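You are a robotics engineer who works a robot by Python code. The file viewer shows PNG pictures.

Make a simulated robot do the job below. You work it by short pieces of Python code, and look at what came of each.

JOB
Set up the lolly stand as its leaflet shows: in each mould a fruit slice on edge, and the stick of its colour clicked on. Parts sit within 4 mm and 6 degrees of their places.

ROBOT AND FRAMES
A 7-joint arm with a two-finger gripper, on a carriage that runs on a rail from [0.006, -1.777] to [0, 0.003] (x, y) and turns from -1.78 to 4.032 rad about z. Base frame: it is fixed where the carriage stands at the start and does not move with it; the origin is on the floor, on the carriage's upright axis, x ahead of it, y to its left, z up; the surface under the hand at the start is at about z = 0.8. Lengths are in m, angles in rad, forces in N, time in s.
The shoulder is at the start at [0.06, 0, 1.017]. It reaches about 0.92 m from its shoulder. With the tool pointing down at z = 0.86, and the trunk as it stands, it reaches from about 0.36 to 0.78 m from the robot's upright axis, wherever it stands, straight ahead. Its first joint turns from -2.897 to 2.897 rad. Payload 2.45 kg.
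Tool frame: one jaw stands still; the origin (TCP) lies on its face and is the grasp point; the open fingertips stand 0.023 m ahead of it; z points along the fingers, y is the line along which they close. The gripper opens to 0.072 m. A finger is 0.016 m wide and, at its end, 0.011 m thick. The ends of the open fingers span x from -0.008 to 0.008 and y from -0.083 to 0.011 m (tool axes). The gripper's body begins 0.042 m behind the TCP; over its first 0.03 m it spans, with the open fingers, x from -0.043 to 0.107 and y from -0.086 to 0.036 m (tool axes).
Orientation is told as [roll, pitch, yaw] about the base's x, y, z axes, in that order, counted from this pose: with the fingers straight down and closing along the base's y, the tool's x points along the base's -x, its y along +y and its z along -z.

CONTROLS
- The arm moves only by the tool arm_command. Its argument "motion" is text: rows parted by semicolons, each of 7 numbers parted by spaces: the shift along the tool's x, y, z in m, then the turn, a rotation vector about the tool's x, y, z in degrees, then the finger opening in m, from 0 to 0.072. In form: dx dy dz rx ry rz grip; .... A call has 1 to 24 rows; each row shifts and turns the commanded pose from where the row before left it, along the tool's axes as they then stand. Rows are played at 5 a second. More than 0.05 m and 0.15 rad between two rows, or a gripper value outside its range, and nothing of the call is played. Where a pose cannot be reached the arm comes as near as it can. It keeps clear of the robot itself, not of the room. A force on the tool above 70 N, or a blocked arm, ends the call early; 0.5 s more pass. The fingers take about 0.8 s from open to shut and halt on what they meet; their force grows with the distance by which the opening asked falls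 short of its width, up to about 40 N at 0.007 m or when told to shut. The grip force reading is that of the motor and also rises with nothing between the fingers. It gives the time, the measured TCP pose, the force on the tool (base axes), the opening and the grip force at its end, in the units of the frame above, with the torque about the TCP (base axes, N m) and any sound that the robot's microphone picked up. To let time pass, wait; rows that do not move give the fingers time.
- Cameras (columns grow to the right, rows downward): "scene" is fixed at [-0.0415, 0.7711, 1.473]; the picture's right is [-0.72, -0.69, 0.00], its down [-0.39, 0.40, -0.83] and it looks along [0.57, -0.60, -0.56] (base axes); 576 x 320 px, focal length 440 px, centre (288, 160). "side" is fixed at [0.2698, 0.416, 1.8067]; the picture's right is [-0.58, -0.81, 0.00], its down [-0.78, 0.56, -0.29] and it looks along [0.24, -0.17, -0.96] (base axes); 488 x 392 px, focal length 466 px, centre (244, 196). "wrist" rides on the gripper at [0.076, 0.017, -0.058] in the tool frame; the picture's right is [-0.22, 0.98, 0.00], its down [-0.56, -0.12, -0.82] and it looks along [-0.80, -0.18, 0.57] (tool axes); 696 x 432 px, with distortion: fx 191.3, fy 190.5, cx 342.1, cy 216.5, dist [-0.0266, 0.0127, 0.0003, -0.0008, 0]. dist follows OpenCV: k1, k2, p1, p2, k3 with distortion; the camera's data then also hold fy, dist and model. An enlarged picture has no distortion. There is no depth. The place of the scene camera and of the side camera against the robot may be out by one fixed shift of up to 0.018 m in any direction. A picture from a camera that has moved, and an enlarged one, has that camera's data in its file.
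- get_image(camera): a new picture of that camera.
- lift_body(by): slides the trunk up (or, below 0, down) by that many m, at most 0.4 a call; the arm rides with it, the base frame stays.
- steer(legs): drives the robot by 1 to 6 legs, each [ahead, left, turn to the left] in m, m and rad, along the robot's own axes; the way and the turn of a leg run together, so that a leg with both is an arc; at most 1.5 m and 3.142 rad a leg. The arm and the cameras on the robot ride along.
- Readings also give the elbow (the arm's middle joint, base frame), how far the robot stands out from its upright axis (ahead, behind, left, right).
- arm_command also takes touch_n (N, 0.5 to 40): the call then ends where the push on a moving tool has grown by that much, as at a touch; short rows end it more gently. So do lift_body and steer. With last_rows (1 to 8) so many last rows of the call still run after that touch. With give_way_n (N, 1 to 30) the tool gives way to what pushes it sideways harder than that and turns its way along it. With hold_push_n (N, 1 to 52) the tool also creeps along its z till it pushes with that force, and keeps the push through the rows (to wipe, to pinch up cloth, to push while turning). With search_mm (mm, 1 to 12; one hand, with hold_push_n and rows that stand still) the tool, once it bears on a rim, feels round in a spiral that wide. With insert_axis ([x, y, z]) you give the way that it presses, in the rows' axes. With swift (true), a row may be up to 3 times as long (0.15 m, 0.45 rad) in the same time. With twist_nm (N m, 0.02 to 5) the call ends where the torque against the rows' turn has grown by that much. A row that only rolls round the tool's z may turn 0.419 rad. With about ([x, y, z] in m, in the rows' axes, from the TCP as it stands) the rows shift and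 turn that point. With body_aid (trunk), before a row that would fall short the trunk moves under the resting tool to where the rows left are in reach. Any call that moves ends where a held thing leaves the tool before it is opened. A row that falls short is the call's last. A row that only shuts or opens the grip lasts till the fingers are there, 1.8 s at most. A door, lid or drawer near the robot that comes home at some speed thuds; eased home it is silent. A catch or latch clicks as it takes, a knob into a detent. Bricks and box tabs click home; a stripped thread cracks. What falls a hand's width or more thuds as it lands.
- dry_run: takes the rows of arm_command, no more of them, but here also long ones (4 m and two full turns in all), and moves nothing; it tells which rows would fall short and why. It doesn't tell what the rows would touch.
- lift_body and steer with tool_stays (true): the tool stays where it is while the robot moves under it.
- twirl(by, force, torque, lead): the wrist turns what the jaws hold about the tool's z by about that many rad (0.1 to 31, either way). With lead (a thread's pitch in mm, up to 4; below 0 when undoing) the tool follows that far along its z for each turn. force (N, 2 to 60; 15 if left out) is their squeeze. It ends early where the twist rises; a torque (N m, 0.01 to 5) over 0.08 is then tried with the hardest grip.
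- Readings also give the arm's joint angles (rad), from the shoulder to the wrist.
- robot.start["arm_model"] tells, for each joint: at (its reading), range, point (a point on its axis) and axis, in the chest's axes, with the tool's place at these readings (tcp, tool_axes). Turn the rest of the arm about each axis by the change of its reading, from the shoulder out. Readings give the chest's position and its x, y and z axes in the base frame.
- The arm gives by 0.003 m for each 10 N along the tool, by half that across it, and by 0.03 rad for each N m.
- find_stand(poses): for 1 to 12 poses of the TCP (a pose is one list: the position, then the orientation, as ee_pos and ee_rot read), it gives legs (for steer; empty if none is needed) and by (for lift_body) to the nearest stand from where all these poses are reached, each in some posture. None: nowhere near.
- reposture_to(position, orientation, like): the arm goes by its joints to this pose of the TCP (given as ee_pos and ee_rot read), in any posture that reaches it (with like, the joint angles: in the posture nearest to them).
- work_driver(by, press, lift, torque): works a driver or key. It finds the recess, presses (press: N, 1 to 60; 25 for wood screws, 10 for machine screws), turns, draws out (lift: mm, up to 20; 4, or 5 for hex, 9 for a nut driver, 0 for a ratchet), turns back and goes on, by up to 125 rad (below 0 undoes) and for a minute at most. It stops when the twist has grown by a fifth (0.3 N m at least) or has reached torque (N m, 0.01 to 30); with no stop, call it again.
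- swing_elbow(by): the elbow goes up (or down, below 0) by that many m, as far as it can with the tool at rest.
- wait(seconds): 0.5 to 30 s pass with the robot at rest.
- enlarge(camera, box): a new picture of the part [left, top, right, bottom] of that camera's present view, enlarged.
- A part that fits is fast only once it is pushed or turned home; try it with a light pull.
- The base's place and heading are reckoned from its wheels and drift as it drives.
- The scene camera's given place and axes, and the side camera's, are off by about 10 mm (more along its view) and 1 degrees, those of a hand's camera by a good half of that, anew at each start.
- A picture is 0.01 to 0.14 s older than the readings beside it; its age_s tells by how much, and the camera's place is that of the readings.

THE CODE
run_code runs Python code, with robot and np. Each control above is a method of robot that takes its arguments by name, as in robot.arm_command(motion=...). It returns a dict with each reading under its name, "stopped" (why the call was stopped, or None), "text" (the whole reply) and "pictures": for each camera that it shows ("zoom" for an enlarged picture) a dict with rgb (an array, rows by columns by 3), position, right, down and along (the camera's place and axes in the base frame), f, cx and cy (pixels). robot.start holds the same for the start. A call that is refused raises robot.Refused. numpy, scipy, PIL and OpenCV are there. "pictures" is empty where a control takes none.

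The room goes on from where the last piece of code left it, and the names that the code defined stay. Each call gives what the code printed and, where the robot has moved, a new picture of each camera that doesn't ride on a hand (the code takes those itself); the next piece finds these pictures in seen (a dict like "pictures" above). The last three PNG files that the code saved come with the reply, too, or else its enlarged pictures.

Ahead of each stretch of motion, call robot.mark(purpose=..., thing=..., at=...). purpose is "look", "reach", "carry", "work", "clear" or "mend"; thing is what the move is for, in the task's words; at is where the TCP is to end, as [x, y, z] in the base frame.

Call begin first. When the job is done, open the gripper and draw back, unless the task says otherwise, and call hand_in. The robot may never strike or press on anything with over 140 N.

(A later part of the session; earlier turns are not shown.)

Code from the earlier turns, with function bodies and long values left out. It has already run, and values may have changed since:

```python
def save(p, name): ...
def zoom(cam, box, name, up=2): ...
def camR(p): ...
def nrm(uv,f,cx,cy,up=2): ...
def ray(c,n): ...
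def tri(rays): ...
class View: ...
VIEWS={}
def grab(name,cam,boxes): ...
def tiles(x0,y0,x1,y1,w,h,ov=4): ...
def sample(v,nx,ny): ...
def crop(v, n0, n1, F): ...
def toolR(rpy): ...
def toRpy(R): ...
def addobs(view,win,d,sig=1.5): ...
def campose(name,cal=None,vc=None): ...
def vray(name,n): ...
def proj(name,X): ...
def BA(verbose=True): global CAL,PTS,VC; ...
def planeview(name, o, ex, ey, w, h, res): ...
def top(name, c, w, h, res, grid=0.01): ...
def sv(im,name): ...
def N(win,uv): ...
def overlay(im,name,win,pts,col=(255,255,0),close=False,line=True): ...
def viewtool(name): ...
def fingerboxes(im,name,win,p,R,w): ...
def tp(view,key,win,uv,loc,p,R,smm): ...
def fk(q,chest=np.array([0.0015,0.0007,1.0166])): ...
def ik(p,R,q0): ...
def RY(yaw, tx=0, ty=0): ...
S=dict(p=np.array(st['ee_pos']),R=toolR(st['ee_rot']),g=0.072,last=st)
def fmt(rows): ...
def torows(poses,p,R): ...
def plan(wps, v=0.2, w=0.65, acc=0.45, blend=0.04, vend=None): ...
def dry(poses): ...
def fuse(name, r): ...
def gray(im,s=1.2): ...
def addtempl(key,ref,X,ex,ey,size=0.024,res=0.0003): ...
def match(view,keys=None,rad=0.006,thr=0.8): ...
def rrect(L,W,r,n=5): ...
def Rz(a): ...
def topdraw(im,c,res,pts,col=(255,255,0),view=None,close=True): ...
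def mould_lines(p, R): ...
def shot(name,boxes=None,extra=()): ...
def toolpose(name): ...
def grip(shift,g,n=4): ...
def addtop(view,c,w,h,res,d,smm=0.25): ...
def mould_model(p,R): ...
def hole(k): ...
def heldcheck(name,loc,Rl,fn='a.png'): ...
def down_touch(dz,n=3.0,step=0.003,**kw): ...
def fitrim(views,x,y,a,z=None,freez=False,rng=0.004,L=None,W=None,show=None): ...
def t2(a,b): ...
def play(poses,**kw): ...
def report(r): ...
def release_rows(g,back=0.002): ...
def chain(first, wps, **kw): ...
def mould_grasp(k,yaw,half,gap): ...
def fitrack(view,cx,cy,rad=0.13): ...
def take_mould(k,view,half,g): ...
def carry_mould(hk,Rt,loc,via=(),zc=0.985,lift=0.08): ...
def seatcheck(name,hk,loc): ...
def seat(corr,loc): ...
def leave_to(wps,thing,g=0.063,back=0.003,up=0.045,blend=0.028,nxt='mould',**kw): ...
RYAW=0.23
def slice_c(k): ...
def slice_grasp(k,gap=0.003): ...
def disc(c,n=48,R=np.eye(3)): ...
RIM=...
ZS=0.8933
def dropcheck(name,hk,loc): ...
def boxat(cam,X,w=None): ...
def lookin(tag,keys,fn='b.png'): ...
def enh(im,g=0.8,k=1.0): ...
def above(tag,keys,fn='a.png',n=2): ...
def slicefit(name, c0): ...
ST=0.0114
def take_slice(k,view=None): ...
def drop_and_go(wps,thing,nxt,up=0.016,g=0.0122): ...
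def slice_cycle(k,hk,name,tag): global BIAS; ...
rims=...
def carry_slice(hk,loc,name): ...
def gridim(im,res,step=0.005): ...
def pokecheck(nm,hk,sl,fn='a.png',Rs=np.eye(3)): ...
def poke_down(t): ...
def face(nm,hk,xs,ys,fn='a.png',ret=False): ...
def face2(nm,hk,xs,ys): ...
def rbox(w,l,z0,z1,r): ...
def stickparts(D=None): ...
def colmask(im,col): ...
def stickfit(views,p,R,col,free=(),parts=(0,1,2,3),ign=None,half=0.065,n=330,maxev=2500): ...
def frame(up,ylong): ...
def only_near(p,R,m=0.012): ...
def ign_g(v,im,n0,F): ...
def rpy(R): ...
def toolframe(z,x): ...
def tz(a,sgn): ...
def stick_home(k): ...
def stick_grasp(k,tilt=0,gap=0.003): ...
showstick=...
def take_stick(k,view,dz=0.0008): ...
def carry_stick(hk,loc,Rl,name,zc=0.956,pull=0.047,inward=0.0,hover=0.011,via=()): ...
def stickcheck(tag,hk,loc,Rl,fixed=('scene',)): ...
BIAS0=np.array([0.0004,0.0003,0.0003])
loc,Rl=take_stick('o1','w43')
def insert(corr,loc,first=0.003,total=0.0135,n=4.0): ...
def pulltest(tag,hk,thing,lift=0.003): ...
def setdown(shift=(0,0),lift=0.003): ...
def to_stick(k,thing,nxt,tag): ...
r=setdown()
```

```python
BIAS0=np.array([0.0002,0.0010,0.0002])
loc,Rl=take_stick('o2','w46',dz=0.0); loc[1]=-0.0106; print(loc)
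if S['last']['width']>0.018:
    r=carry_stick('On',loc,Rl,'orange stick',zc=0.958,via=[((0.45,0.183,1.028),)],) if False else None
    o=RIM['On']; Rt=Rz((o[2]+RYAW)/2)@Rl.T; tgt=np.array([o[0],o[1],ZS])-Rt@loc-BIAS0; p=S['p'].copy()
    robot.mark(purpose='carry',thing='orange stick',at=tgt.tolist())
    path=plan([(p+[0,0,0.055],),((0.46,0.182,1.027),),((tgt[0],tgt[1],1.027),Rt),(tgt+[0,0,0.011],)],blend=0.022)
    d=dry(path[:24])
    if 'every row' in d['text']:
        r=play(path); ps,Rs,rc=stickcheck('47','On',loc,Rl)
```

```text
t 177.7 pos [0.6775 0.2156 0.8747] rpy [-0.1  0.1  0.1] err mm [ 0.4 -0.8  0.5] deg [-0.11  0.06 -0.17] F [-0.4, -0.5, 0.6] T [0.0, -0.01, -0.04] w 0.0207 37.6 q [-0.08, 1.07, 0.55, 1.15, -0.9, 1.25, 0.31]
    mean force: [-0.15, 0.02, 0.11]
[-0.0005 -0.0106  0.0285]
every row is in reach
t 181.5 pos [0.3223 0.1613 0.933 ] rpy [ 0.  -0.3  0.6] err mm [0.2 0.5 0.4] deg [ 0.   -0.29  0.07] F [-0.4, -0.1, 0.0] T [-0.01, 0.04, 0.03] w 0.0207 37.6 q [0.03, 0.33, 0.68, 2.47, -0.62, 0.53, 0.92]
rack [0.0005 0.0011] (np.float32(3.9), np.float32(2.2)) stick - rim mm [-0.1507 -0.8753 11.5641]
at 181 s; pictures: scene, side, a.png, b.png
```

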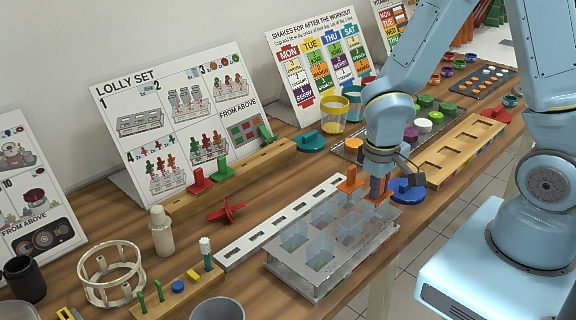

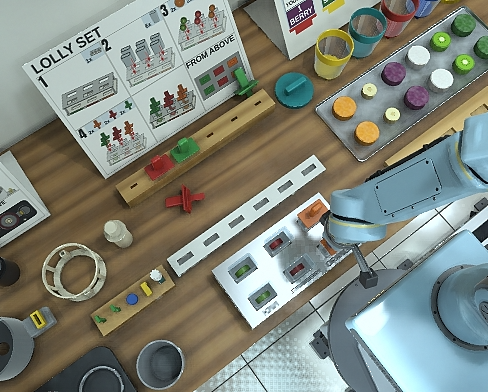

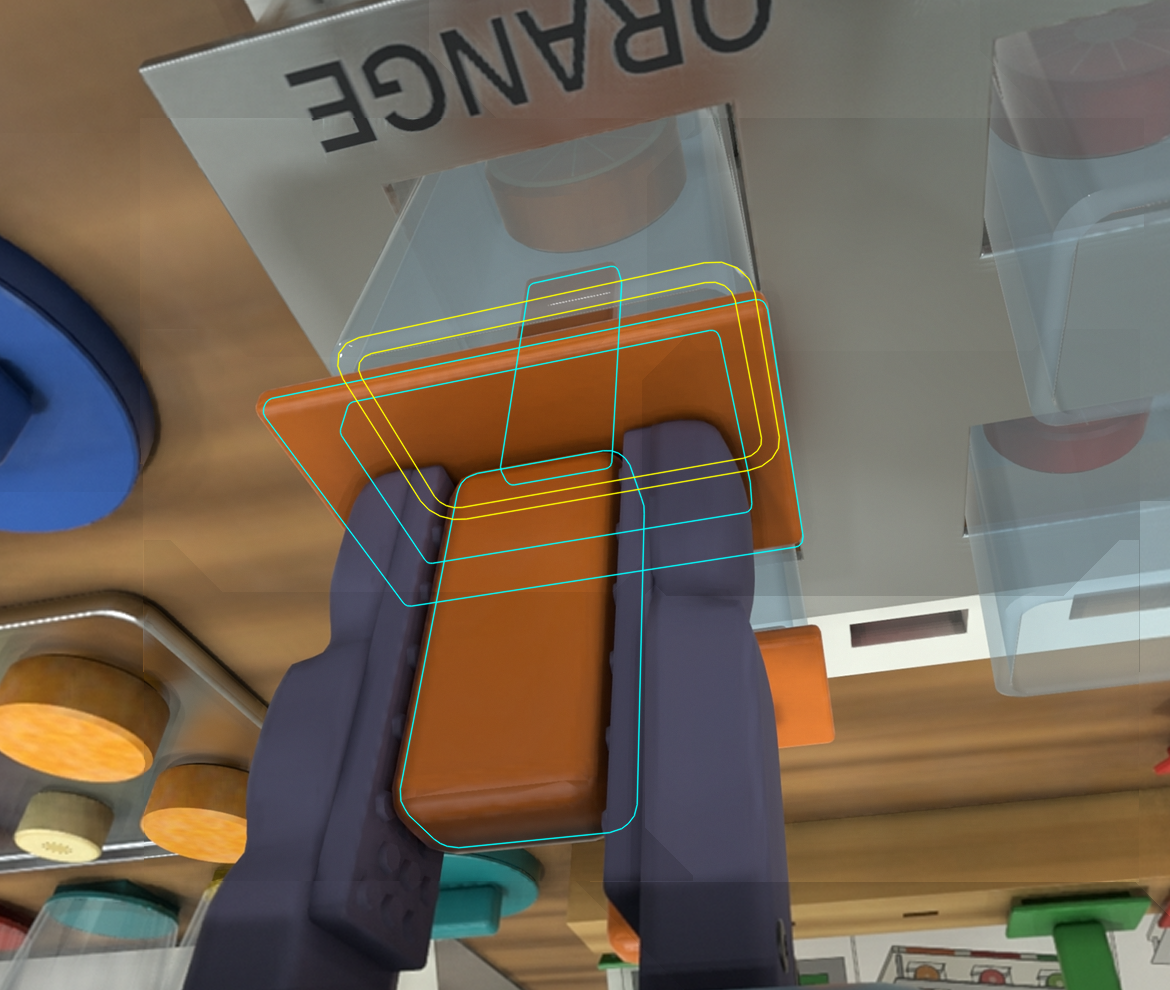

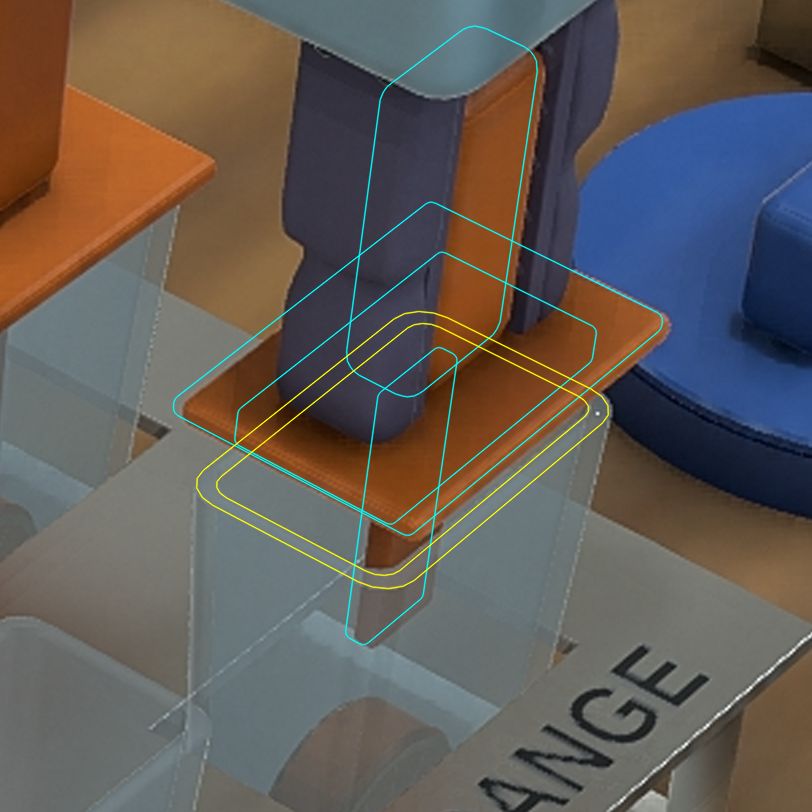

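```python
robot.mark(purpose='work',thing='orange stick',at=(S['p']+[0.001,0.001,-0.011]).tolist())
r=insert([0.0012,0.0008],loc,total=0.015)
if 'snap' in r['text']: r=pulltest('48','On','orange stick')
```

```text
t 183.7 pos [0.3241 0.1628 0.9219] rpy [ 0.  -0.3  0.6] err mm [0.8 1.2 0. ] deg [ 0.   -0.29  0.07] F [-0.3, -0.3, 0.5] T [-0.02, 0.01, 0.02] w 0.0207 37.2 q [-0.01, 0.36, 0.63, 2.47, -0.66, 0.49, 0.97]
    heard: snap
    stopped in row 9: the force on the tool changed by as much as was asked; the commanded pose now lies on the row's line, as far along as the tool got
plate over rim mm 0.0583117209177475
t 184.4 pos [0.3226 0.1618 0.9266] rpy [ 0.  -0.3  0.6] err mm [-0.7  0.2  1.7] deg [ 0.   -0.29  0.07] F [0.1, -0.1, -0.2] T [0.03, 0.0, 0.0] w 0.0207 38.0 q [-0.0, 0.35, 0.64, 2.47, -0.65, 0.5, 0.96]
at 184 s; pictures: scene, side, a.png
```

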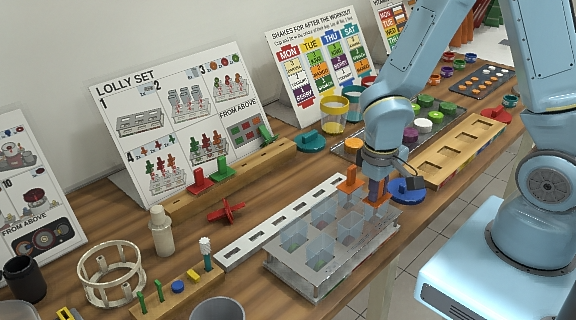

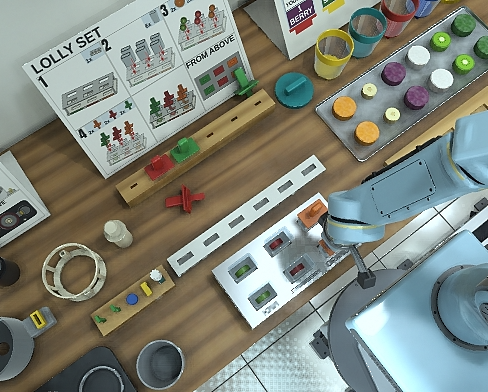

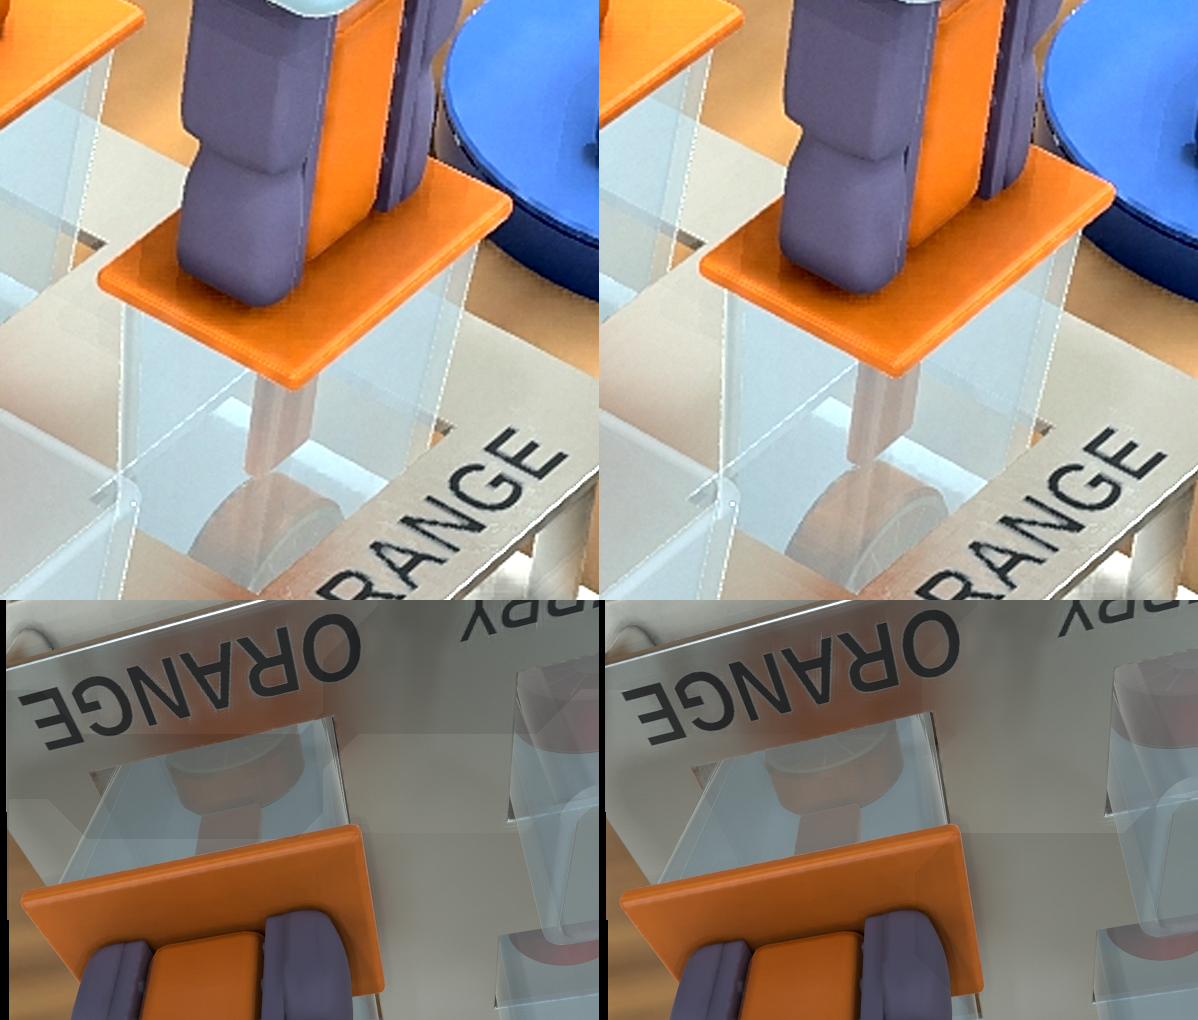

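```python
r=setdown()
if r['stopped'] and S['p'][2]<0.9238:
    to_stick('g1','orange stick','green stick','49')
    grab('sc49','scene',[boxat('scene',[0.324,0.238,0.85])])
    sv(np.hstack([enh(planeview(n,[xs-ST/2,0.2355,0.8375],[0,-1,0],[0,0,-1],0.05,0.04,0.0001)) for n,xs in (('sc27',0.3277),('sc33',0.3277),('sc49',0.3267))]),'b.png')
```

```text
t 185.9 pos [0.3235 0.1624 0.9233] rpy [ 0.  -0.3  0.6] err mm [0.2 0.8 0. ] deg [ 0.   -0.29  0.07] F [1.6, 0.3, 0.2] T [0.0, -0.01, -0.03] w 0.0207 37.6 q [-0.01, 0.36, 0.63, 2.47, -0.66, 0.49, 0.97]
    stopped in row 5: the force on the tool changed by as much as was asked; the commanded pose now lies on the row's line, as far along as the tool got
t 186.4 pos [0.3235 0.1624 0.9233] rpy [ 0.  -0.3  0.6] err mm [0.2 0.8 0. ] deg [ 0.   -0.29  0.07] F [-0.8, -0.1, 0.2] T [0.03, -0.01, 0.02] w 0.0316 0.0 q [-0.01, 0.36, 0.63, 2.47, -0.66, 0.49, 0.97]
    mean force: [-0.4, 0.03, 0.37]
t 190.5 pos [0.6791 0.2883 0.8755] rpy [ 0.1 -0.1  0.2] err mm [2.1 1.5 1.2] deg [ 0.11 -0.06 -0.  ] F [-0.2, -0.2, 0.0] T [0.02, 0.02, 0.02] w 0.0331 0.0 q [-0.23, 1.13, 0.51, 0.97, -0.89, 1.36, 0.3]
[0.0012 0.0011 0.0008] [ 0.001  -0.0142  0.0291]
at 190 s; pictures: scene, side, a.png, b.png
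```

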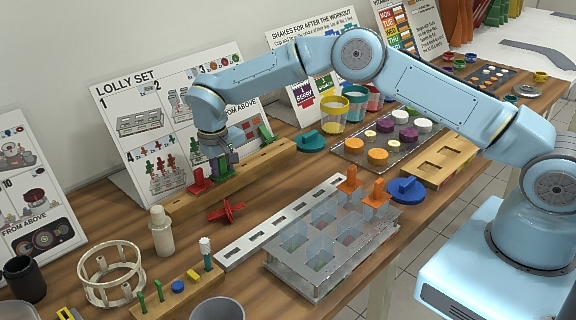

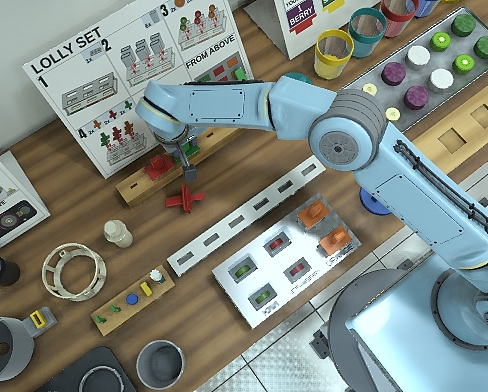

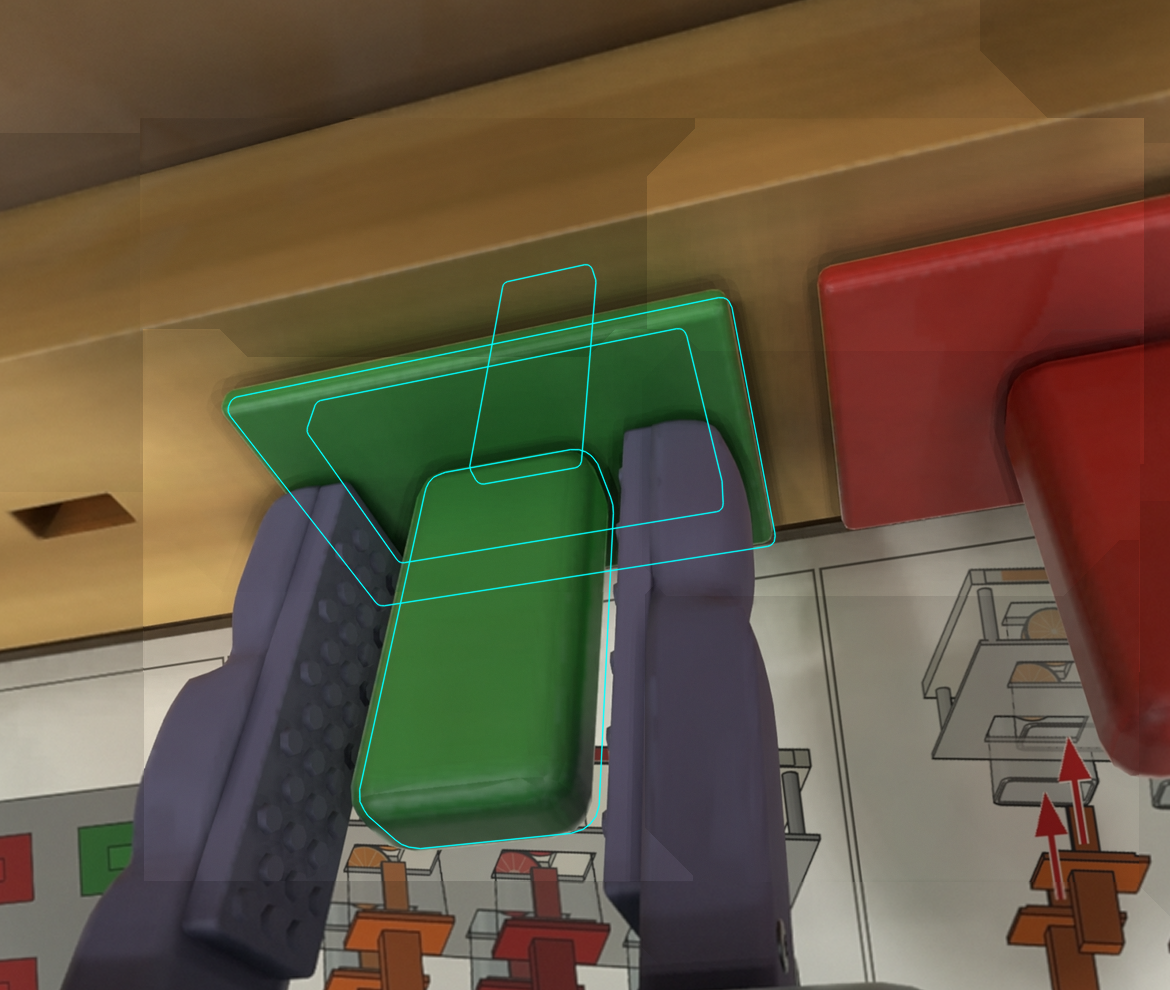

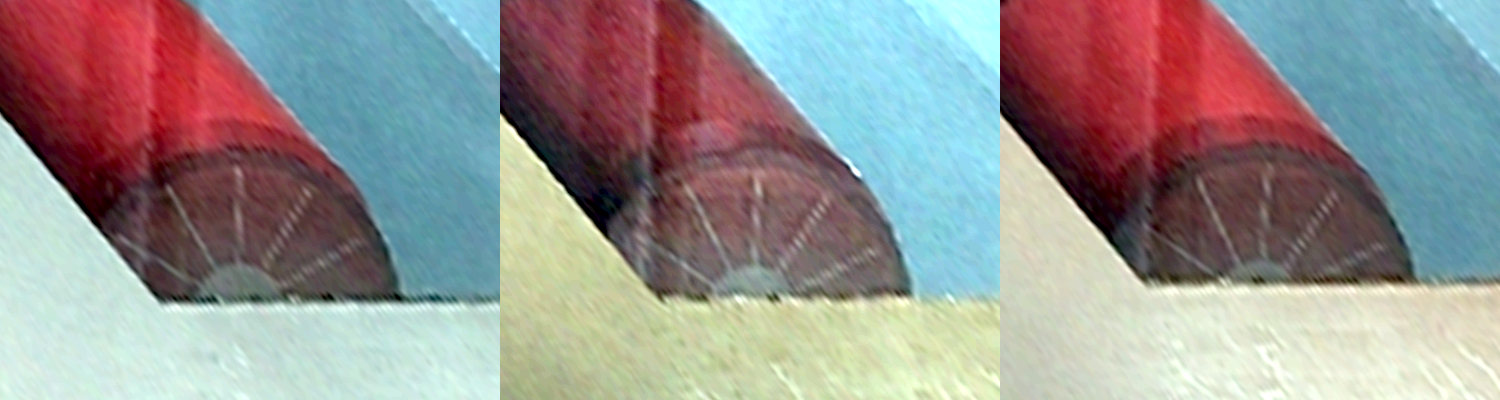

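```python
loc,Rl=take_stick('g1','w49',dz=0.0); loc[1]=-0.0109; loc[0]+=0.0004; print(loc)
BIAS0=np.array([0.0004,0.0007,0.0003])
if S['last']['width']>0.018:
    r=carry_stick('Kf',loc,Rl,'green stick',inward=-0.009)
    ps,Rs,rc=stickcheck('50','Kf',loc,Rl)
```

```text
t 191.6 pos [0.677  0.2845 0.8734] rpy [ 0.1 -0.1  0.2] err mm [-0.   0.9 -0.9] deg [ 0.11 -0.06 -0.  ] F [0.2, 0.4, 0.3] T [0.0, -0.02, -0.05] w 0.0207 34.0 q [-0.22, 1.13, 0.51, 0.98, -0.88, 1.35, 0.3]
    mean force: [-0.13, -0.48, 0.18]
[ 0.0014 -0.0109  0.0291]
t 194.8 pos [0.3894 0.3376 0.931 ] rpy [ 0.  -0.1  0.7] err mm [-0.8  0.  -2.1] deg [ 0.   -0.06  0.25] F [-0.1, -0.2, 0.2] T [0.01, 0.0, -0.01] w 0.0207 33.5 q [-0.34, 0.63, 0.63, 1.93, -0.76, 0.87, 1.03]
rack [ 0.0004 -0.0003] (np.float32(4.9), np.float32(3.8)) stick - rim mm [-0.4196  0.5698  9.7427]
at 195 s; pictures: scene, side, a.png, b.png
```

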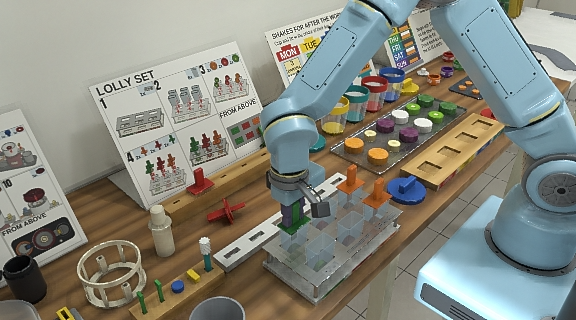

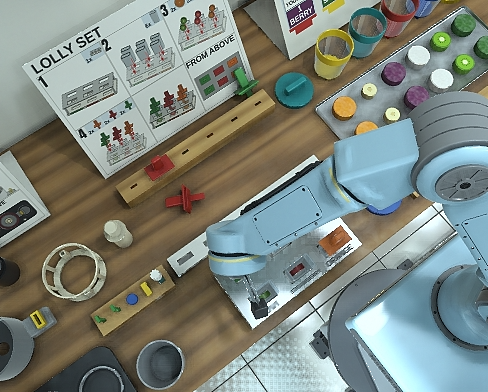

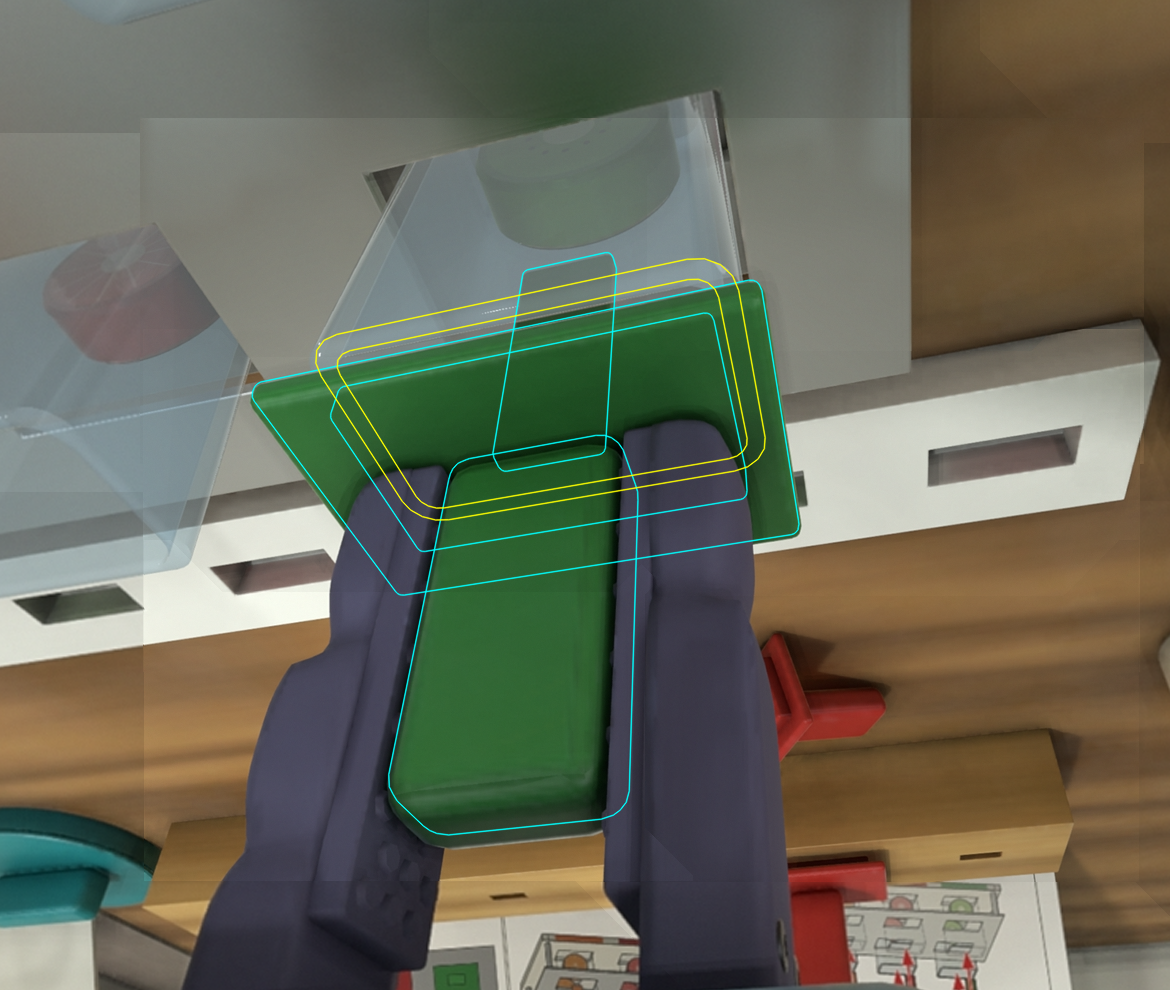

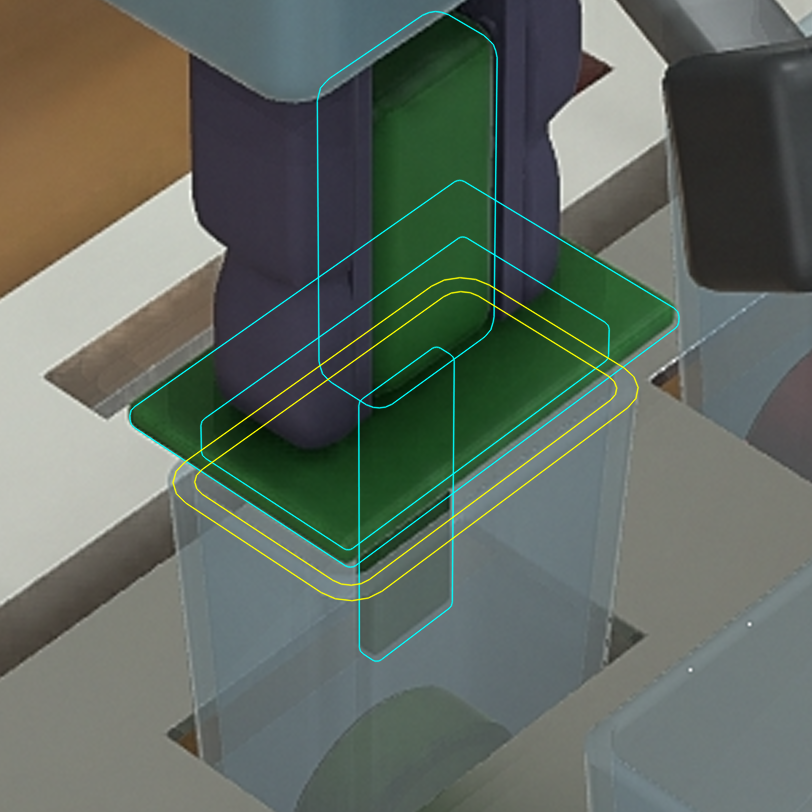

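```python
import inspect
robot.mark(purpose='work',thing='green stick',at=[0.3895,0.3372,0.9225])
r=insert([0.0004,-0.0004],loc,total=0.015)
print(r['text'][:600])
if 'snap' in r['text']:
    pulltest('51','Kf','green stick')
```

```text
t 197.1 pos [0.3906 0.3375 0.9226] rpy [ 0.  -0.1  0.7] err mm [0.  0.3 0. ] deg [ 0.   -0.06  0.25] F [-0.7, 0.2, 1.0] T [-0.01, -0.01, 0.0] w 0.0207 34.8 q [-0.35, 0.64, 0.61, 1.94, -0.76, 0.85, 1.05]
    heard: snap
    stopped in row 9: the force on the tool changed by as much as was asked; the commanded pose now lies on the row's line, as far along as the tool got
plate over rim mm 0.20887224796350967
time_s: 197.1
ee_pos: [0.3906, 0.3375, 0.9226]
ee_rot: [0.0, -0.001, 0.012]
contact_force: [-0.7, 0.2, 1.0]
wrist_torque: [-0.01, -0.01, 0.0]
width: 0.0207
finger_force: 34.8
joint angles: [-0.349, 0.639, 0.614, 1.939, -0.764, 0.852, 1.049]
elbow: [0.3059, 0.1104, 1.3233]
joints allow a turn about the tool's z of: [4.538, -4.363]
trunk travel left (down, up): [-0.5, 0.09]
robot x, y, heading: [-0.0033, 0.0003, -0.004]
stands out: [0.454, 0.228, 0.399, 1.988]
chest position: [0.0007, 0.0006, 1.0164]
chest axes: [[1.0, 0.0, 0.0], [0.0, 1.0, 0.0], [0.0, 0.0, 1.0]]
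heard: snap
stopped in row 9: th
t 197.7 pos [0.3911 0.3377 0.9251] rpy [ 0.  -0.1  0.7] err mm [ 0.5  0.5 -0.5] deg [ 0.   -0.06  0.25] F [0.5, 1.6, -1.7] T [-0.01, -0.01, -0.06] w 0.0207 34.3 q [-0.35, 0.64, 0.62, 1.94, -0.76, 0.86, 1.04]
at 198 s; pictures: scene, side, a.png
```

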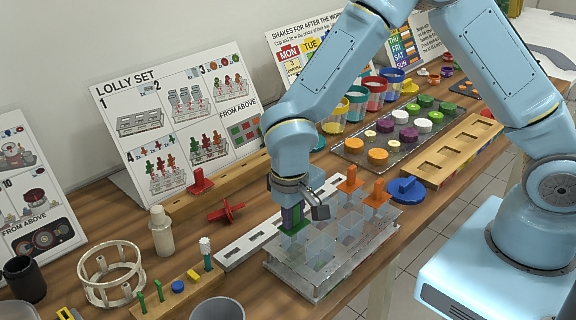

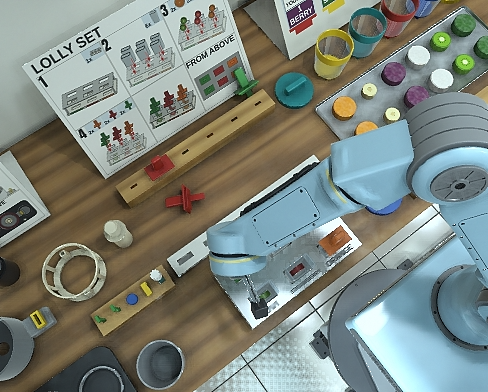

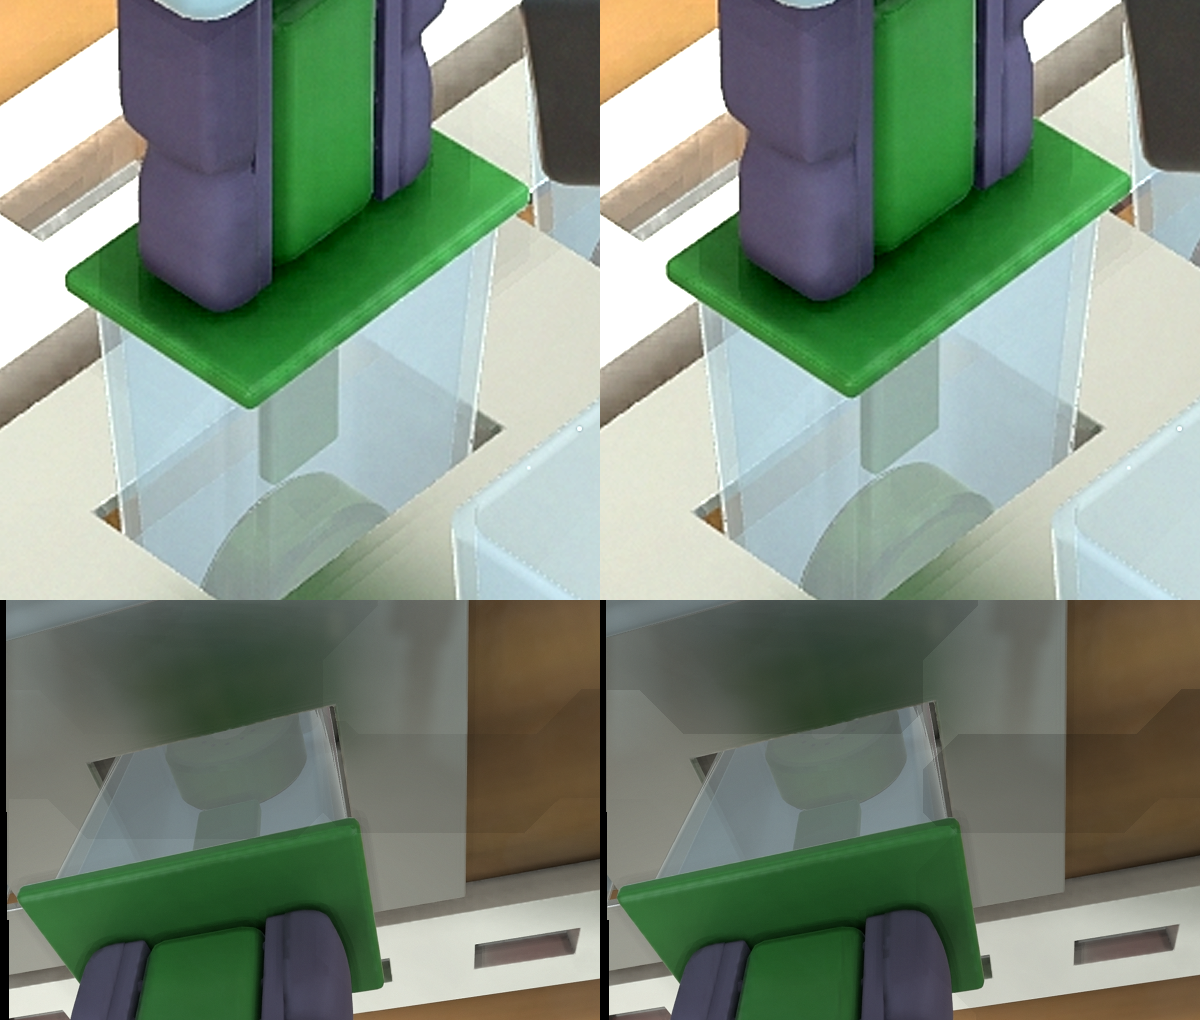

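```python
robot.mark(purpose='carry',thing='green stick',at=[0.3905,0.3372,0.9226])
setdown()
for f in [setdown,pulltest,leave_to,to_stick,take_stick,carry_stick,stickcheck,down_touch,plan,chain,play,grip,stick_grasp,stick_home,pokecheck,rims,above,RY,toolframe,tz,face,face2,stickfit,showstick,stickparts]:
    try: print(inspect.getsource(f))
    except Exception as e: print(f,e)
```

```text
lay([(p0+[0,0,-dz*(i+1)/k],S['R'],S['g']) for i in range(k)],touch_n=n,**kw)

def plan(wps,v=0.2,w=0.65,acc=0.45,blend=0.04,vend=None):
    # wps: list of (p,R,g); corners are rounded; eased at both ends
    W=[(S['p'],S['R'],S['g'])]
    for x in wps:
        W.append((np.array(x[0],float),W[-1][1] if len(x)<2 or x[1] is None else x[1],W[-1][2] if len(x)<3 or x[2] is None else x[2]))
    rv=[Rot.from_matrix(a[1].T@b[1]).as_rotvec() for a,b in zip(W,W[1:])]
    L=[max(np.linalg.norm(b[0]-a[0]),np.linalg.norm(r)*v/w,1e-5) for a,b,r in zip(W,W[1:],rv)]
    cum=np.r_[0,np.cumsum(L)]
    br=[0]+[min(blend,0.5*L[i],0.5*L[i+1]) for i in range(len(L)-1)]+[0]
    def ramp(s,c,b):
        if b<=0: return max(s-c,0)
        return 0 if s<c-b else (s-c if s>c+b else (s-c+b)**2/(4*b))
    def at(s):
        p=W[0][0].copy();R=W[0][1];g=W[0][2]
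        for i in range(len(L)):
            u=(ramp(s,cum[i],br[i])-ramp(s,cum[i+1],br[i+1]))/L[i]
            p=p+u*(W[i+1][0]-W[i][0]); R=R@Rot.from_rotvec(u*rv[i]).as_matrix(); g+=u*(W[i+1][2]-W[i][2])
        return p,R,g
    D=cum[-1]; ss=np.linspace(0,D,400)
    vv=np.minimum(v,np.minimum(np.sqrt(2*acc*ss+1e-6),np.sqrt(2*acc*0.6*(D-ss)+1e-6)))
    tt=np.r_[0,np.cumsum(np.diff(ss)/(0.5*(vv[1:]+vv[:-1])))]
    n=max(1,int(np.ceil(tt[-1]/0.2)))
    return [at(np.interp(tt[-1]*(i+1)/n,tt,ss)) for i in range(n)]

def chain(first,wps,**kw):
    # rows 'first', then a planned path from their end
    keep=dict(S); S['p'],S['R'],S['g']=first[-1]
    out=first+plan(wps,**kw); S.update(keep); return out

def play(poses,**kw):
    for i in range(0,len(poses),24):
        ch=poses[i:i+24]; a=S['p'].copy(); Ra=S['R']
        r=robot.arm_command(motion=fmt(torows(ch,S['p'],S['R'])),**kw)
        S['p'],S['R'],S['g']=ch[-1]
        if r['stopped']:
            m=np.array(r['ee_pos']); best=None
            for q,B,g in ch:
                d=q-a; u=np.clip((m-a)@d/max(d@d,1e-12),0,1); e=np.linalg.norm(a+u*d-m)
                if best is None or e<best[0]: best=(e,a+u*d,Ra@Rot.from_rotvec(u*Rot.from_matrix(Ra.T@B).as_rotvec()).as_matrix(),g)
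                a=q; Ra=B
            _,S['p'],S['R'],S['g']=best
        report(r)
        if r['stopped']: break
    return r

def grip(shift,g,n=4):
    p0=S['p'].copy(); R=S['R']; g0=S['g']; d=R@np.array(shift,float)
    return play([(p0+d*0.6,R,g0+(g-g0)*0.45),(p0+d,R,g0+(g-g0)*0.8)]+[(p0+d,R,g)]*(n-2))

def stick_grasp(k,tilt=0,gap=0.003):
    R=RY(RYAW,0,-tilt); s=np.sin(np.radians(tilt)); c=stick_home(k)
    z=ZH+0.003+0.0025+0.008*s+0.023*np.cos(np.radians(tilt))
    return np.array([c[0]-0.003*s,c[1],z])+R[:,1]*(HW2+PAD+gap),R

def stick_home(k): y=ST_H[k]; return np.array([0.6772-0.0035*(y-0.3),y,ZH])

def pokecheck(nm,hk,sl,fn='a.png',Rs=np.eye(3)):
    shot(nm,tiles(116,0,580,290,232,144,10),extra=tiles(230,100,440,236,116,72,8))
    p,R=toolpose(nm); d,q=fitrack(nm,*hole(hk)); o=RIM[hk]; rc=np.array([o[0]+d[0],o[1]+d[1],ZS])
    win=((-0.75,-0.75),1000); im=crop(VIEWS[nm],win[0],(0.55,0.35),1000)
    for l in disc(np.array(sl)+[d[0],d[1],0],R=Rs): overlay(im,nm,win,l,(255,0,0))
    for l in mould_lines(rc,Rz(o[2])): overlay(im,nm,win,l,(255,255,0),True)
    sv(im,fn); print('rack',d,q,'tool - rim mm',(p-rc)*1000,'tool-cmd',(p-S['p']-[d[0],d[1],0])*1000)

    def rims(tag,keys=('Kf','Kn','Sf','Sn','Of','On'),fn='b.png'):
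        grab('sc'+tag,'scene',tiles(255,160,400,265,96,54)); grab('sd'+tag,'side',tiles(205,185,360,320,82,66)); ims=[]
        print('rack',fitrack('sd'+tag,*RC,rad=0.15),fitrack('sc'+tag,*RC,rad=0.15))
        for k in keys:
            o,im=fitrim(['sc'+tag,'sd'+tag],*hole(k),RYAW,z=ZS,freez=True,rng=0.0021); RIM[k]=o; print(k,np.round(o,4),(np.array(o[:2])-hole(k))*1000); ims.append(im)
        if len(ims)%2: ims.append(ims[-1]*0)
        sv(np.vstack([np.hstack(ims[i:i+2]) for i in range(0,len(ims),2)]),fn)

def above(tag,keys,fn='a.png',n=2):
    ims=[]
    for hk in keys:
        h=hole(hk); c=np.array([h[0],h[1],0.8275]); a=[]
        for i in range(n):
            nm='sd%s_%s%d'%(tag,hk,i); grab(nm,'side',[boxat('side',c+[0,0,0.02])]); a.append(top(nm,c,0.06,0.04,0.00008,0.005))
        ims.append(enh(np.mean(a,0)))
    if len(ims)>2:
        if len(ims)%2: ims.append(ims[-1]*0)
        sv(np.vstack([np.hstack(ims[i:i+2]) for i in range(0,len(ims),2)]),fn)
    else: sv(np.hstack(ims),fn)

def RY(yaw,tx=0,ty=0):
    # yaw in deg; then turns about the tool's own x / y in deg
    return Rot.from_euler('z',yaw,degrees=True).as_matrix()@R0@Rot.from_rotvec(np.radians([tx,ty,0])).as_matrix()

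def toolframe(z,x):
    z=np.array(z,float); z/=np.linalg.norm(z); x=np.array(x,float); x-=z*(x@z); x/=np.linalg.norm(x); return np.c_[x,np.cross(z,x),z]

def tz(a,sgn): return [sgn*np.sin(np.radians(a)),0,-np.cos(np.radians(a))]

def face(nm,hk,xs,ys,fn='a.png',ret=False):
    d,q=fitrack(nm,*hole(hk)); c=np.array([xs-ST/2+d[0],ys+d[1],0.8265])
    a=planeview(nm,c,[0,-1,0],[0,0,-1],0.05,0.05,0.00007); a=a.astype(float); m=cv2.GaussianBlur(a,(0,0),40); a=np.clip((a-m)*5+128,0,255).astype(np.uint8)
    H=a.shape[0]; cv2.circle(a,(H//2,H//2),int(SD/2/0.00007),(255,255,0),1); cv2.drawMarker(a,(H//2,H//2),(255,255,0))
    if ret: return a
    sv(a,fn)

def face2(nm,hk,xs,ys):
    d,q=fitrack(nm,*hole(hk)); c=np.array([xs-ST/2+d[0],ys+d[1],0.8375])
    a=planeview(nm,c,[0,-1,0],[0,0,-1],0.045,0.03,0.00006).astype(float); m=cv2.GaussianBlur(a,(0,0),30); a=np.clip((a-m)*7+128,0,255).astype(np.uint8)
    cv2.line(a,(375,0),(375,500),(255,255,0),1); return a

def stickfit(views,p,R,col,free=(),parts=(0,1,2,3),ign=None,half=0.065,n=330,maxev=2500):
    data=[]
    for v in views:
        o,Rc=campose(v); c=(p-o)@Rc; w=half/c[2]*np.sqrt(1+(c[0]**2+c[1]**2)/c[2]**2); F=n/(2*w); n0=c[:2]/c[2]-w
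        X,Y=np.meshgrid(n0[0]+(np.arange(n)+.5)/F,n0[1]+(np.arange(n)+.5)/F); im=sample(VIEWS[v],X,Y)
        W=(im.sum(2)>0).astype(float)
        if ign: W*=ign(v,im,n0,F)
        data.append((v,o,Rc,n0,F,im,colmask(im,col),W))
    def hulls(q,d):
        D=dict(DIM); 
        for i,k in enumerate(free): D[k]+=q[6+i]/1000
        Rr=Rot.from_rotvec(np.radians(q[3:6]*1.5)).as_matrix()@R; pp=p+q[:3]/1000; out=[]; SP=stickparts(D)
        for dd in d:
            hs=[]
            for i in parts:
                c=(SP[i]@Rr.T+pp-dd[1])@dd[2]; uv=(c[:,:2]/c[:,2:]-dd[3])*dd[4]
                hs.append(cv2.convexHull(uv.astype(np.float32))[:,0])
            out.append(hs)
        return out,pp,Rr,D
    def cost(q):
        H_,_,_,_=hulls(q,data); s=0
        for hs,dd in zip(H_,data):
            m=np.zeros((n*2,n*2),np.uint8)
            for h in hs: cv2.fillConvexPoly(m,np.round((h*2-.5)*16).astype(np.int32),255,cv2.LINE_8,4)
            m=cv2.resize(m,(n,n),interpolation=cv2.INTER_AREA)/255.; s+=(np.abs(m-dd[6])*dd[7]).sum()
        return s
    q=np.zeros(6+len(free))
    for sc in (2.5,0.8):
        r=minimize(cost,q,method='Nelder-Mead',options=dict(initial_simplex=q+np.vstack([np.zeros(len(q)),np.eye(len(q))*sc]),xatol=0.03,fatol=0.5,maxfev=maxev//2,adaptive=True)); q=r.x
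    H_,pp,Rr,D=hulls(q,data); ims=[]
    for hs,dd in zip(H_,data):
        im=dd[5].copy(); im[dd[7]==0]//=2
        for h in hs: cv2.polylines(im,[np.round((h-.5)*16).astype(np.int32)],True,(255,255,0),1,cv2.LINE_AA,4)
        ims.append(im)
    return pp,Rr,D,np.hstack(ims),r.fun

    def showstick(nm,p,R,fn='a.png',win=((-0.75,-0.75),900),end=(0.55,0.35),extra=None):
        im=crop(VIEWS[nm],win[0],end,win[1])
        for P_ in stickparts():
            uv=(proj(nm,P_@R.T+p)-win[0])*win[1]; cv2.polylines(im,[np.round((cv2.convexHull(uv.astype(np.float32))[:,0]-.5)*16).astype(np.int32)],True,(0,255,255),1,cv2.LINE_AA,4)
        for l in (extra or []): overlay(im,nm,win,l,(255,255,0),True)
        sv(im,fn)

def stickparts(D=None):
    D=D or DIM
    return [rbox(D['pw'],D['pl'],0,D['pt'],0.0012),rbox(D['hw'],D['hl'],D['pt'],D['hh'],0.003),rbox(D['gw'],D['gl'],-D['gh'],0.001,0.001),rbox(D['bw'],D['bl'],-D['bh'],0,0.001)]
at 199 s; pictures: scene, side
```

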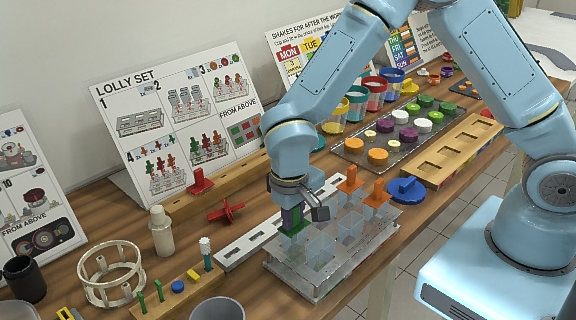

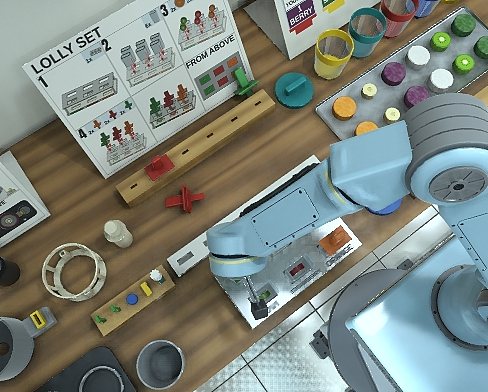

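```python
print(S['last']['text'][:200], S['p'])
above('52',['Sn','Kn'],'a.png',n=3)
```

```text
time_s: 199.1
ee_pos: [0.3907, 0.3382, 0.9222]
ee_rot: [0.0, -0.001, 0.012]
contact_force: [0.1, -0.2, 0.7]
wrist_torque: [0.02, 0.01, 0.03]
width: 0.0207
finger_force: 34.4
joint angles: [-0.351, 0.6 [0.3906 0.3372 0.9222]
at 199 s; pictures: a.png
```

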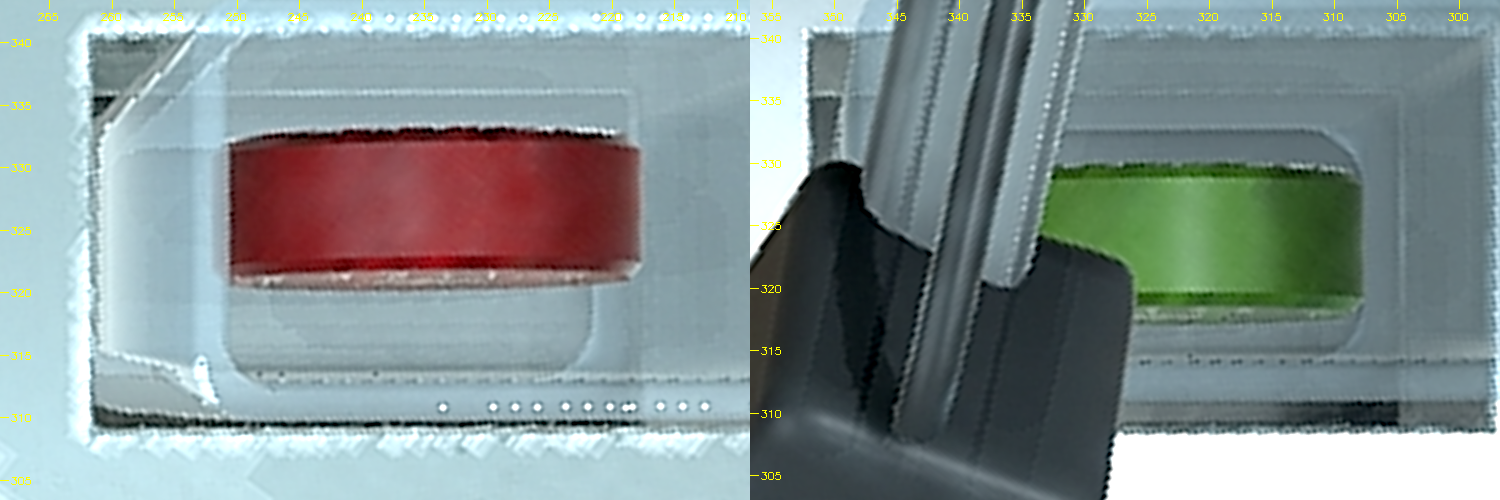

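```python
p=S['p'].copy(); R=S['R']
grab('sc52','scene',tiles(245,130,365,250,96,54))
n=proj('sc52',p+[0,0,0.04]); win=(n-0.13,4000); im=crop(VIEWS['sc52'],win[0],n+0.13,4000)
def boxl(x0,x1,y0,y1,z0,z1):
    L=[]
    for z in (z0,z1): L.append(np.array([[x0,y0,z],[x1,y0,z],[x1,y1,z],[x0,y1,z],[x0,y0,z]]))
    return L
for l in boxl(-0.043,0.107,-0.086,0.036,-0.042,-0.072): overlay(im,'sc52',win,l@R.T+p,(255,255,0))
for l in boxl(-0.043,0.043,-0.036,0.036,-0.042,-0.042): overlay(im,'sc52',win,l@R.T+p,(255,0,0))
sv(im,'a.png')
```

```text
at 199 s; pictures: a.png
```

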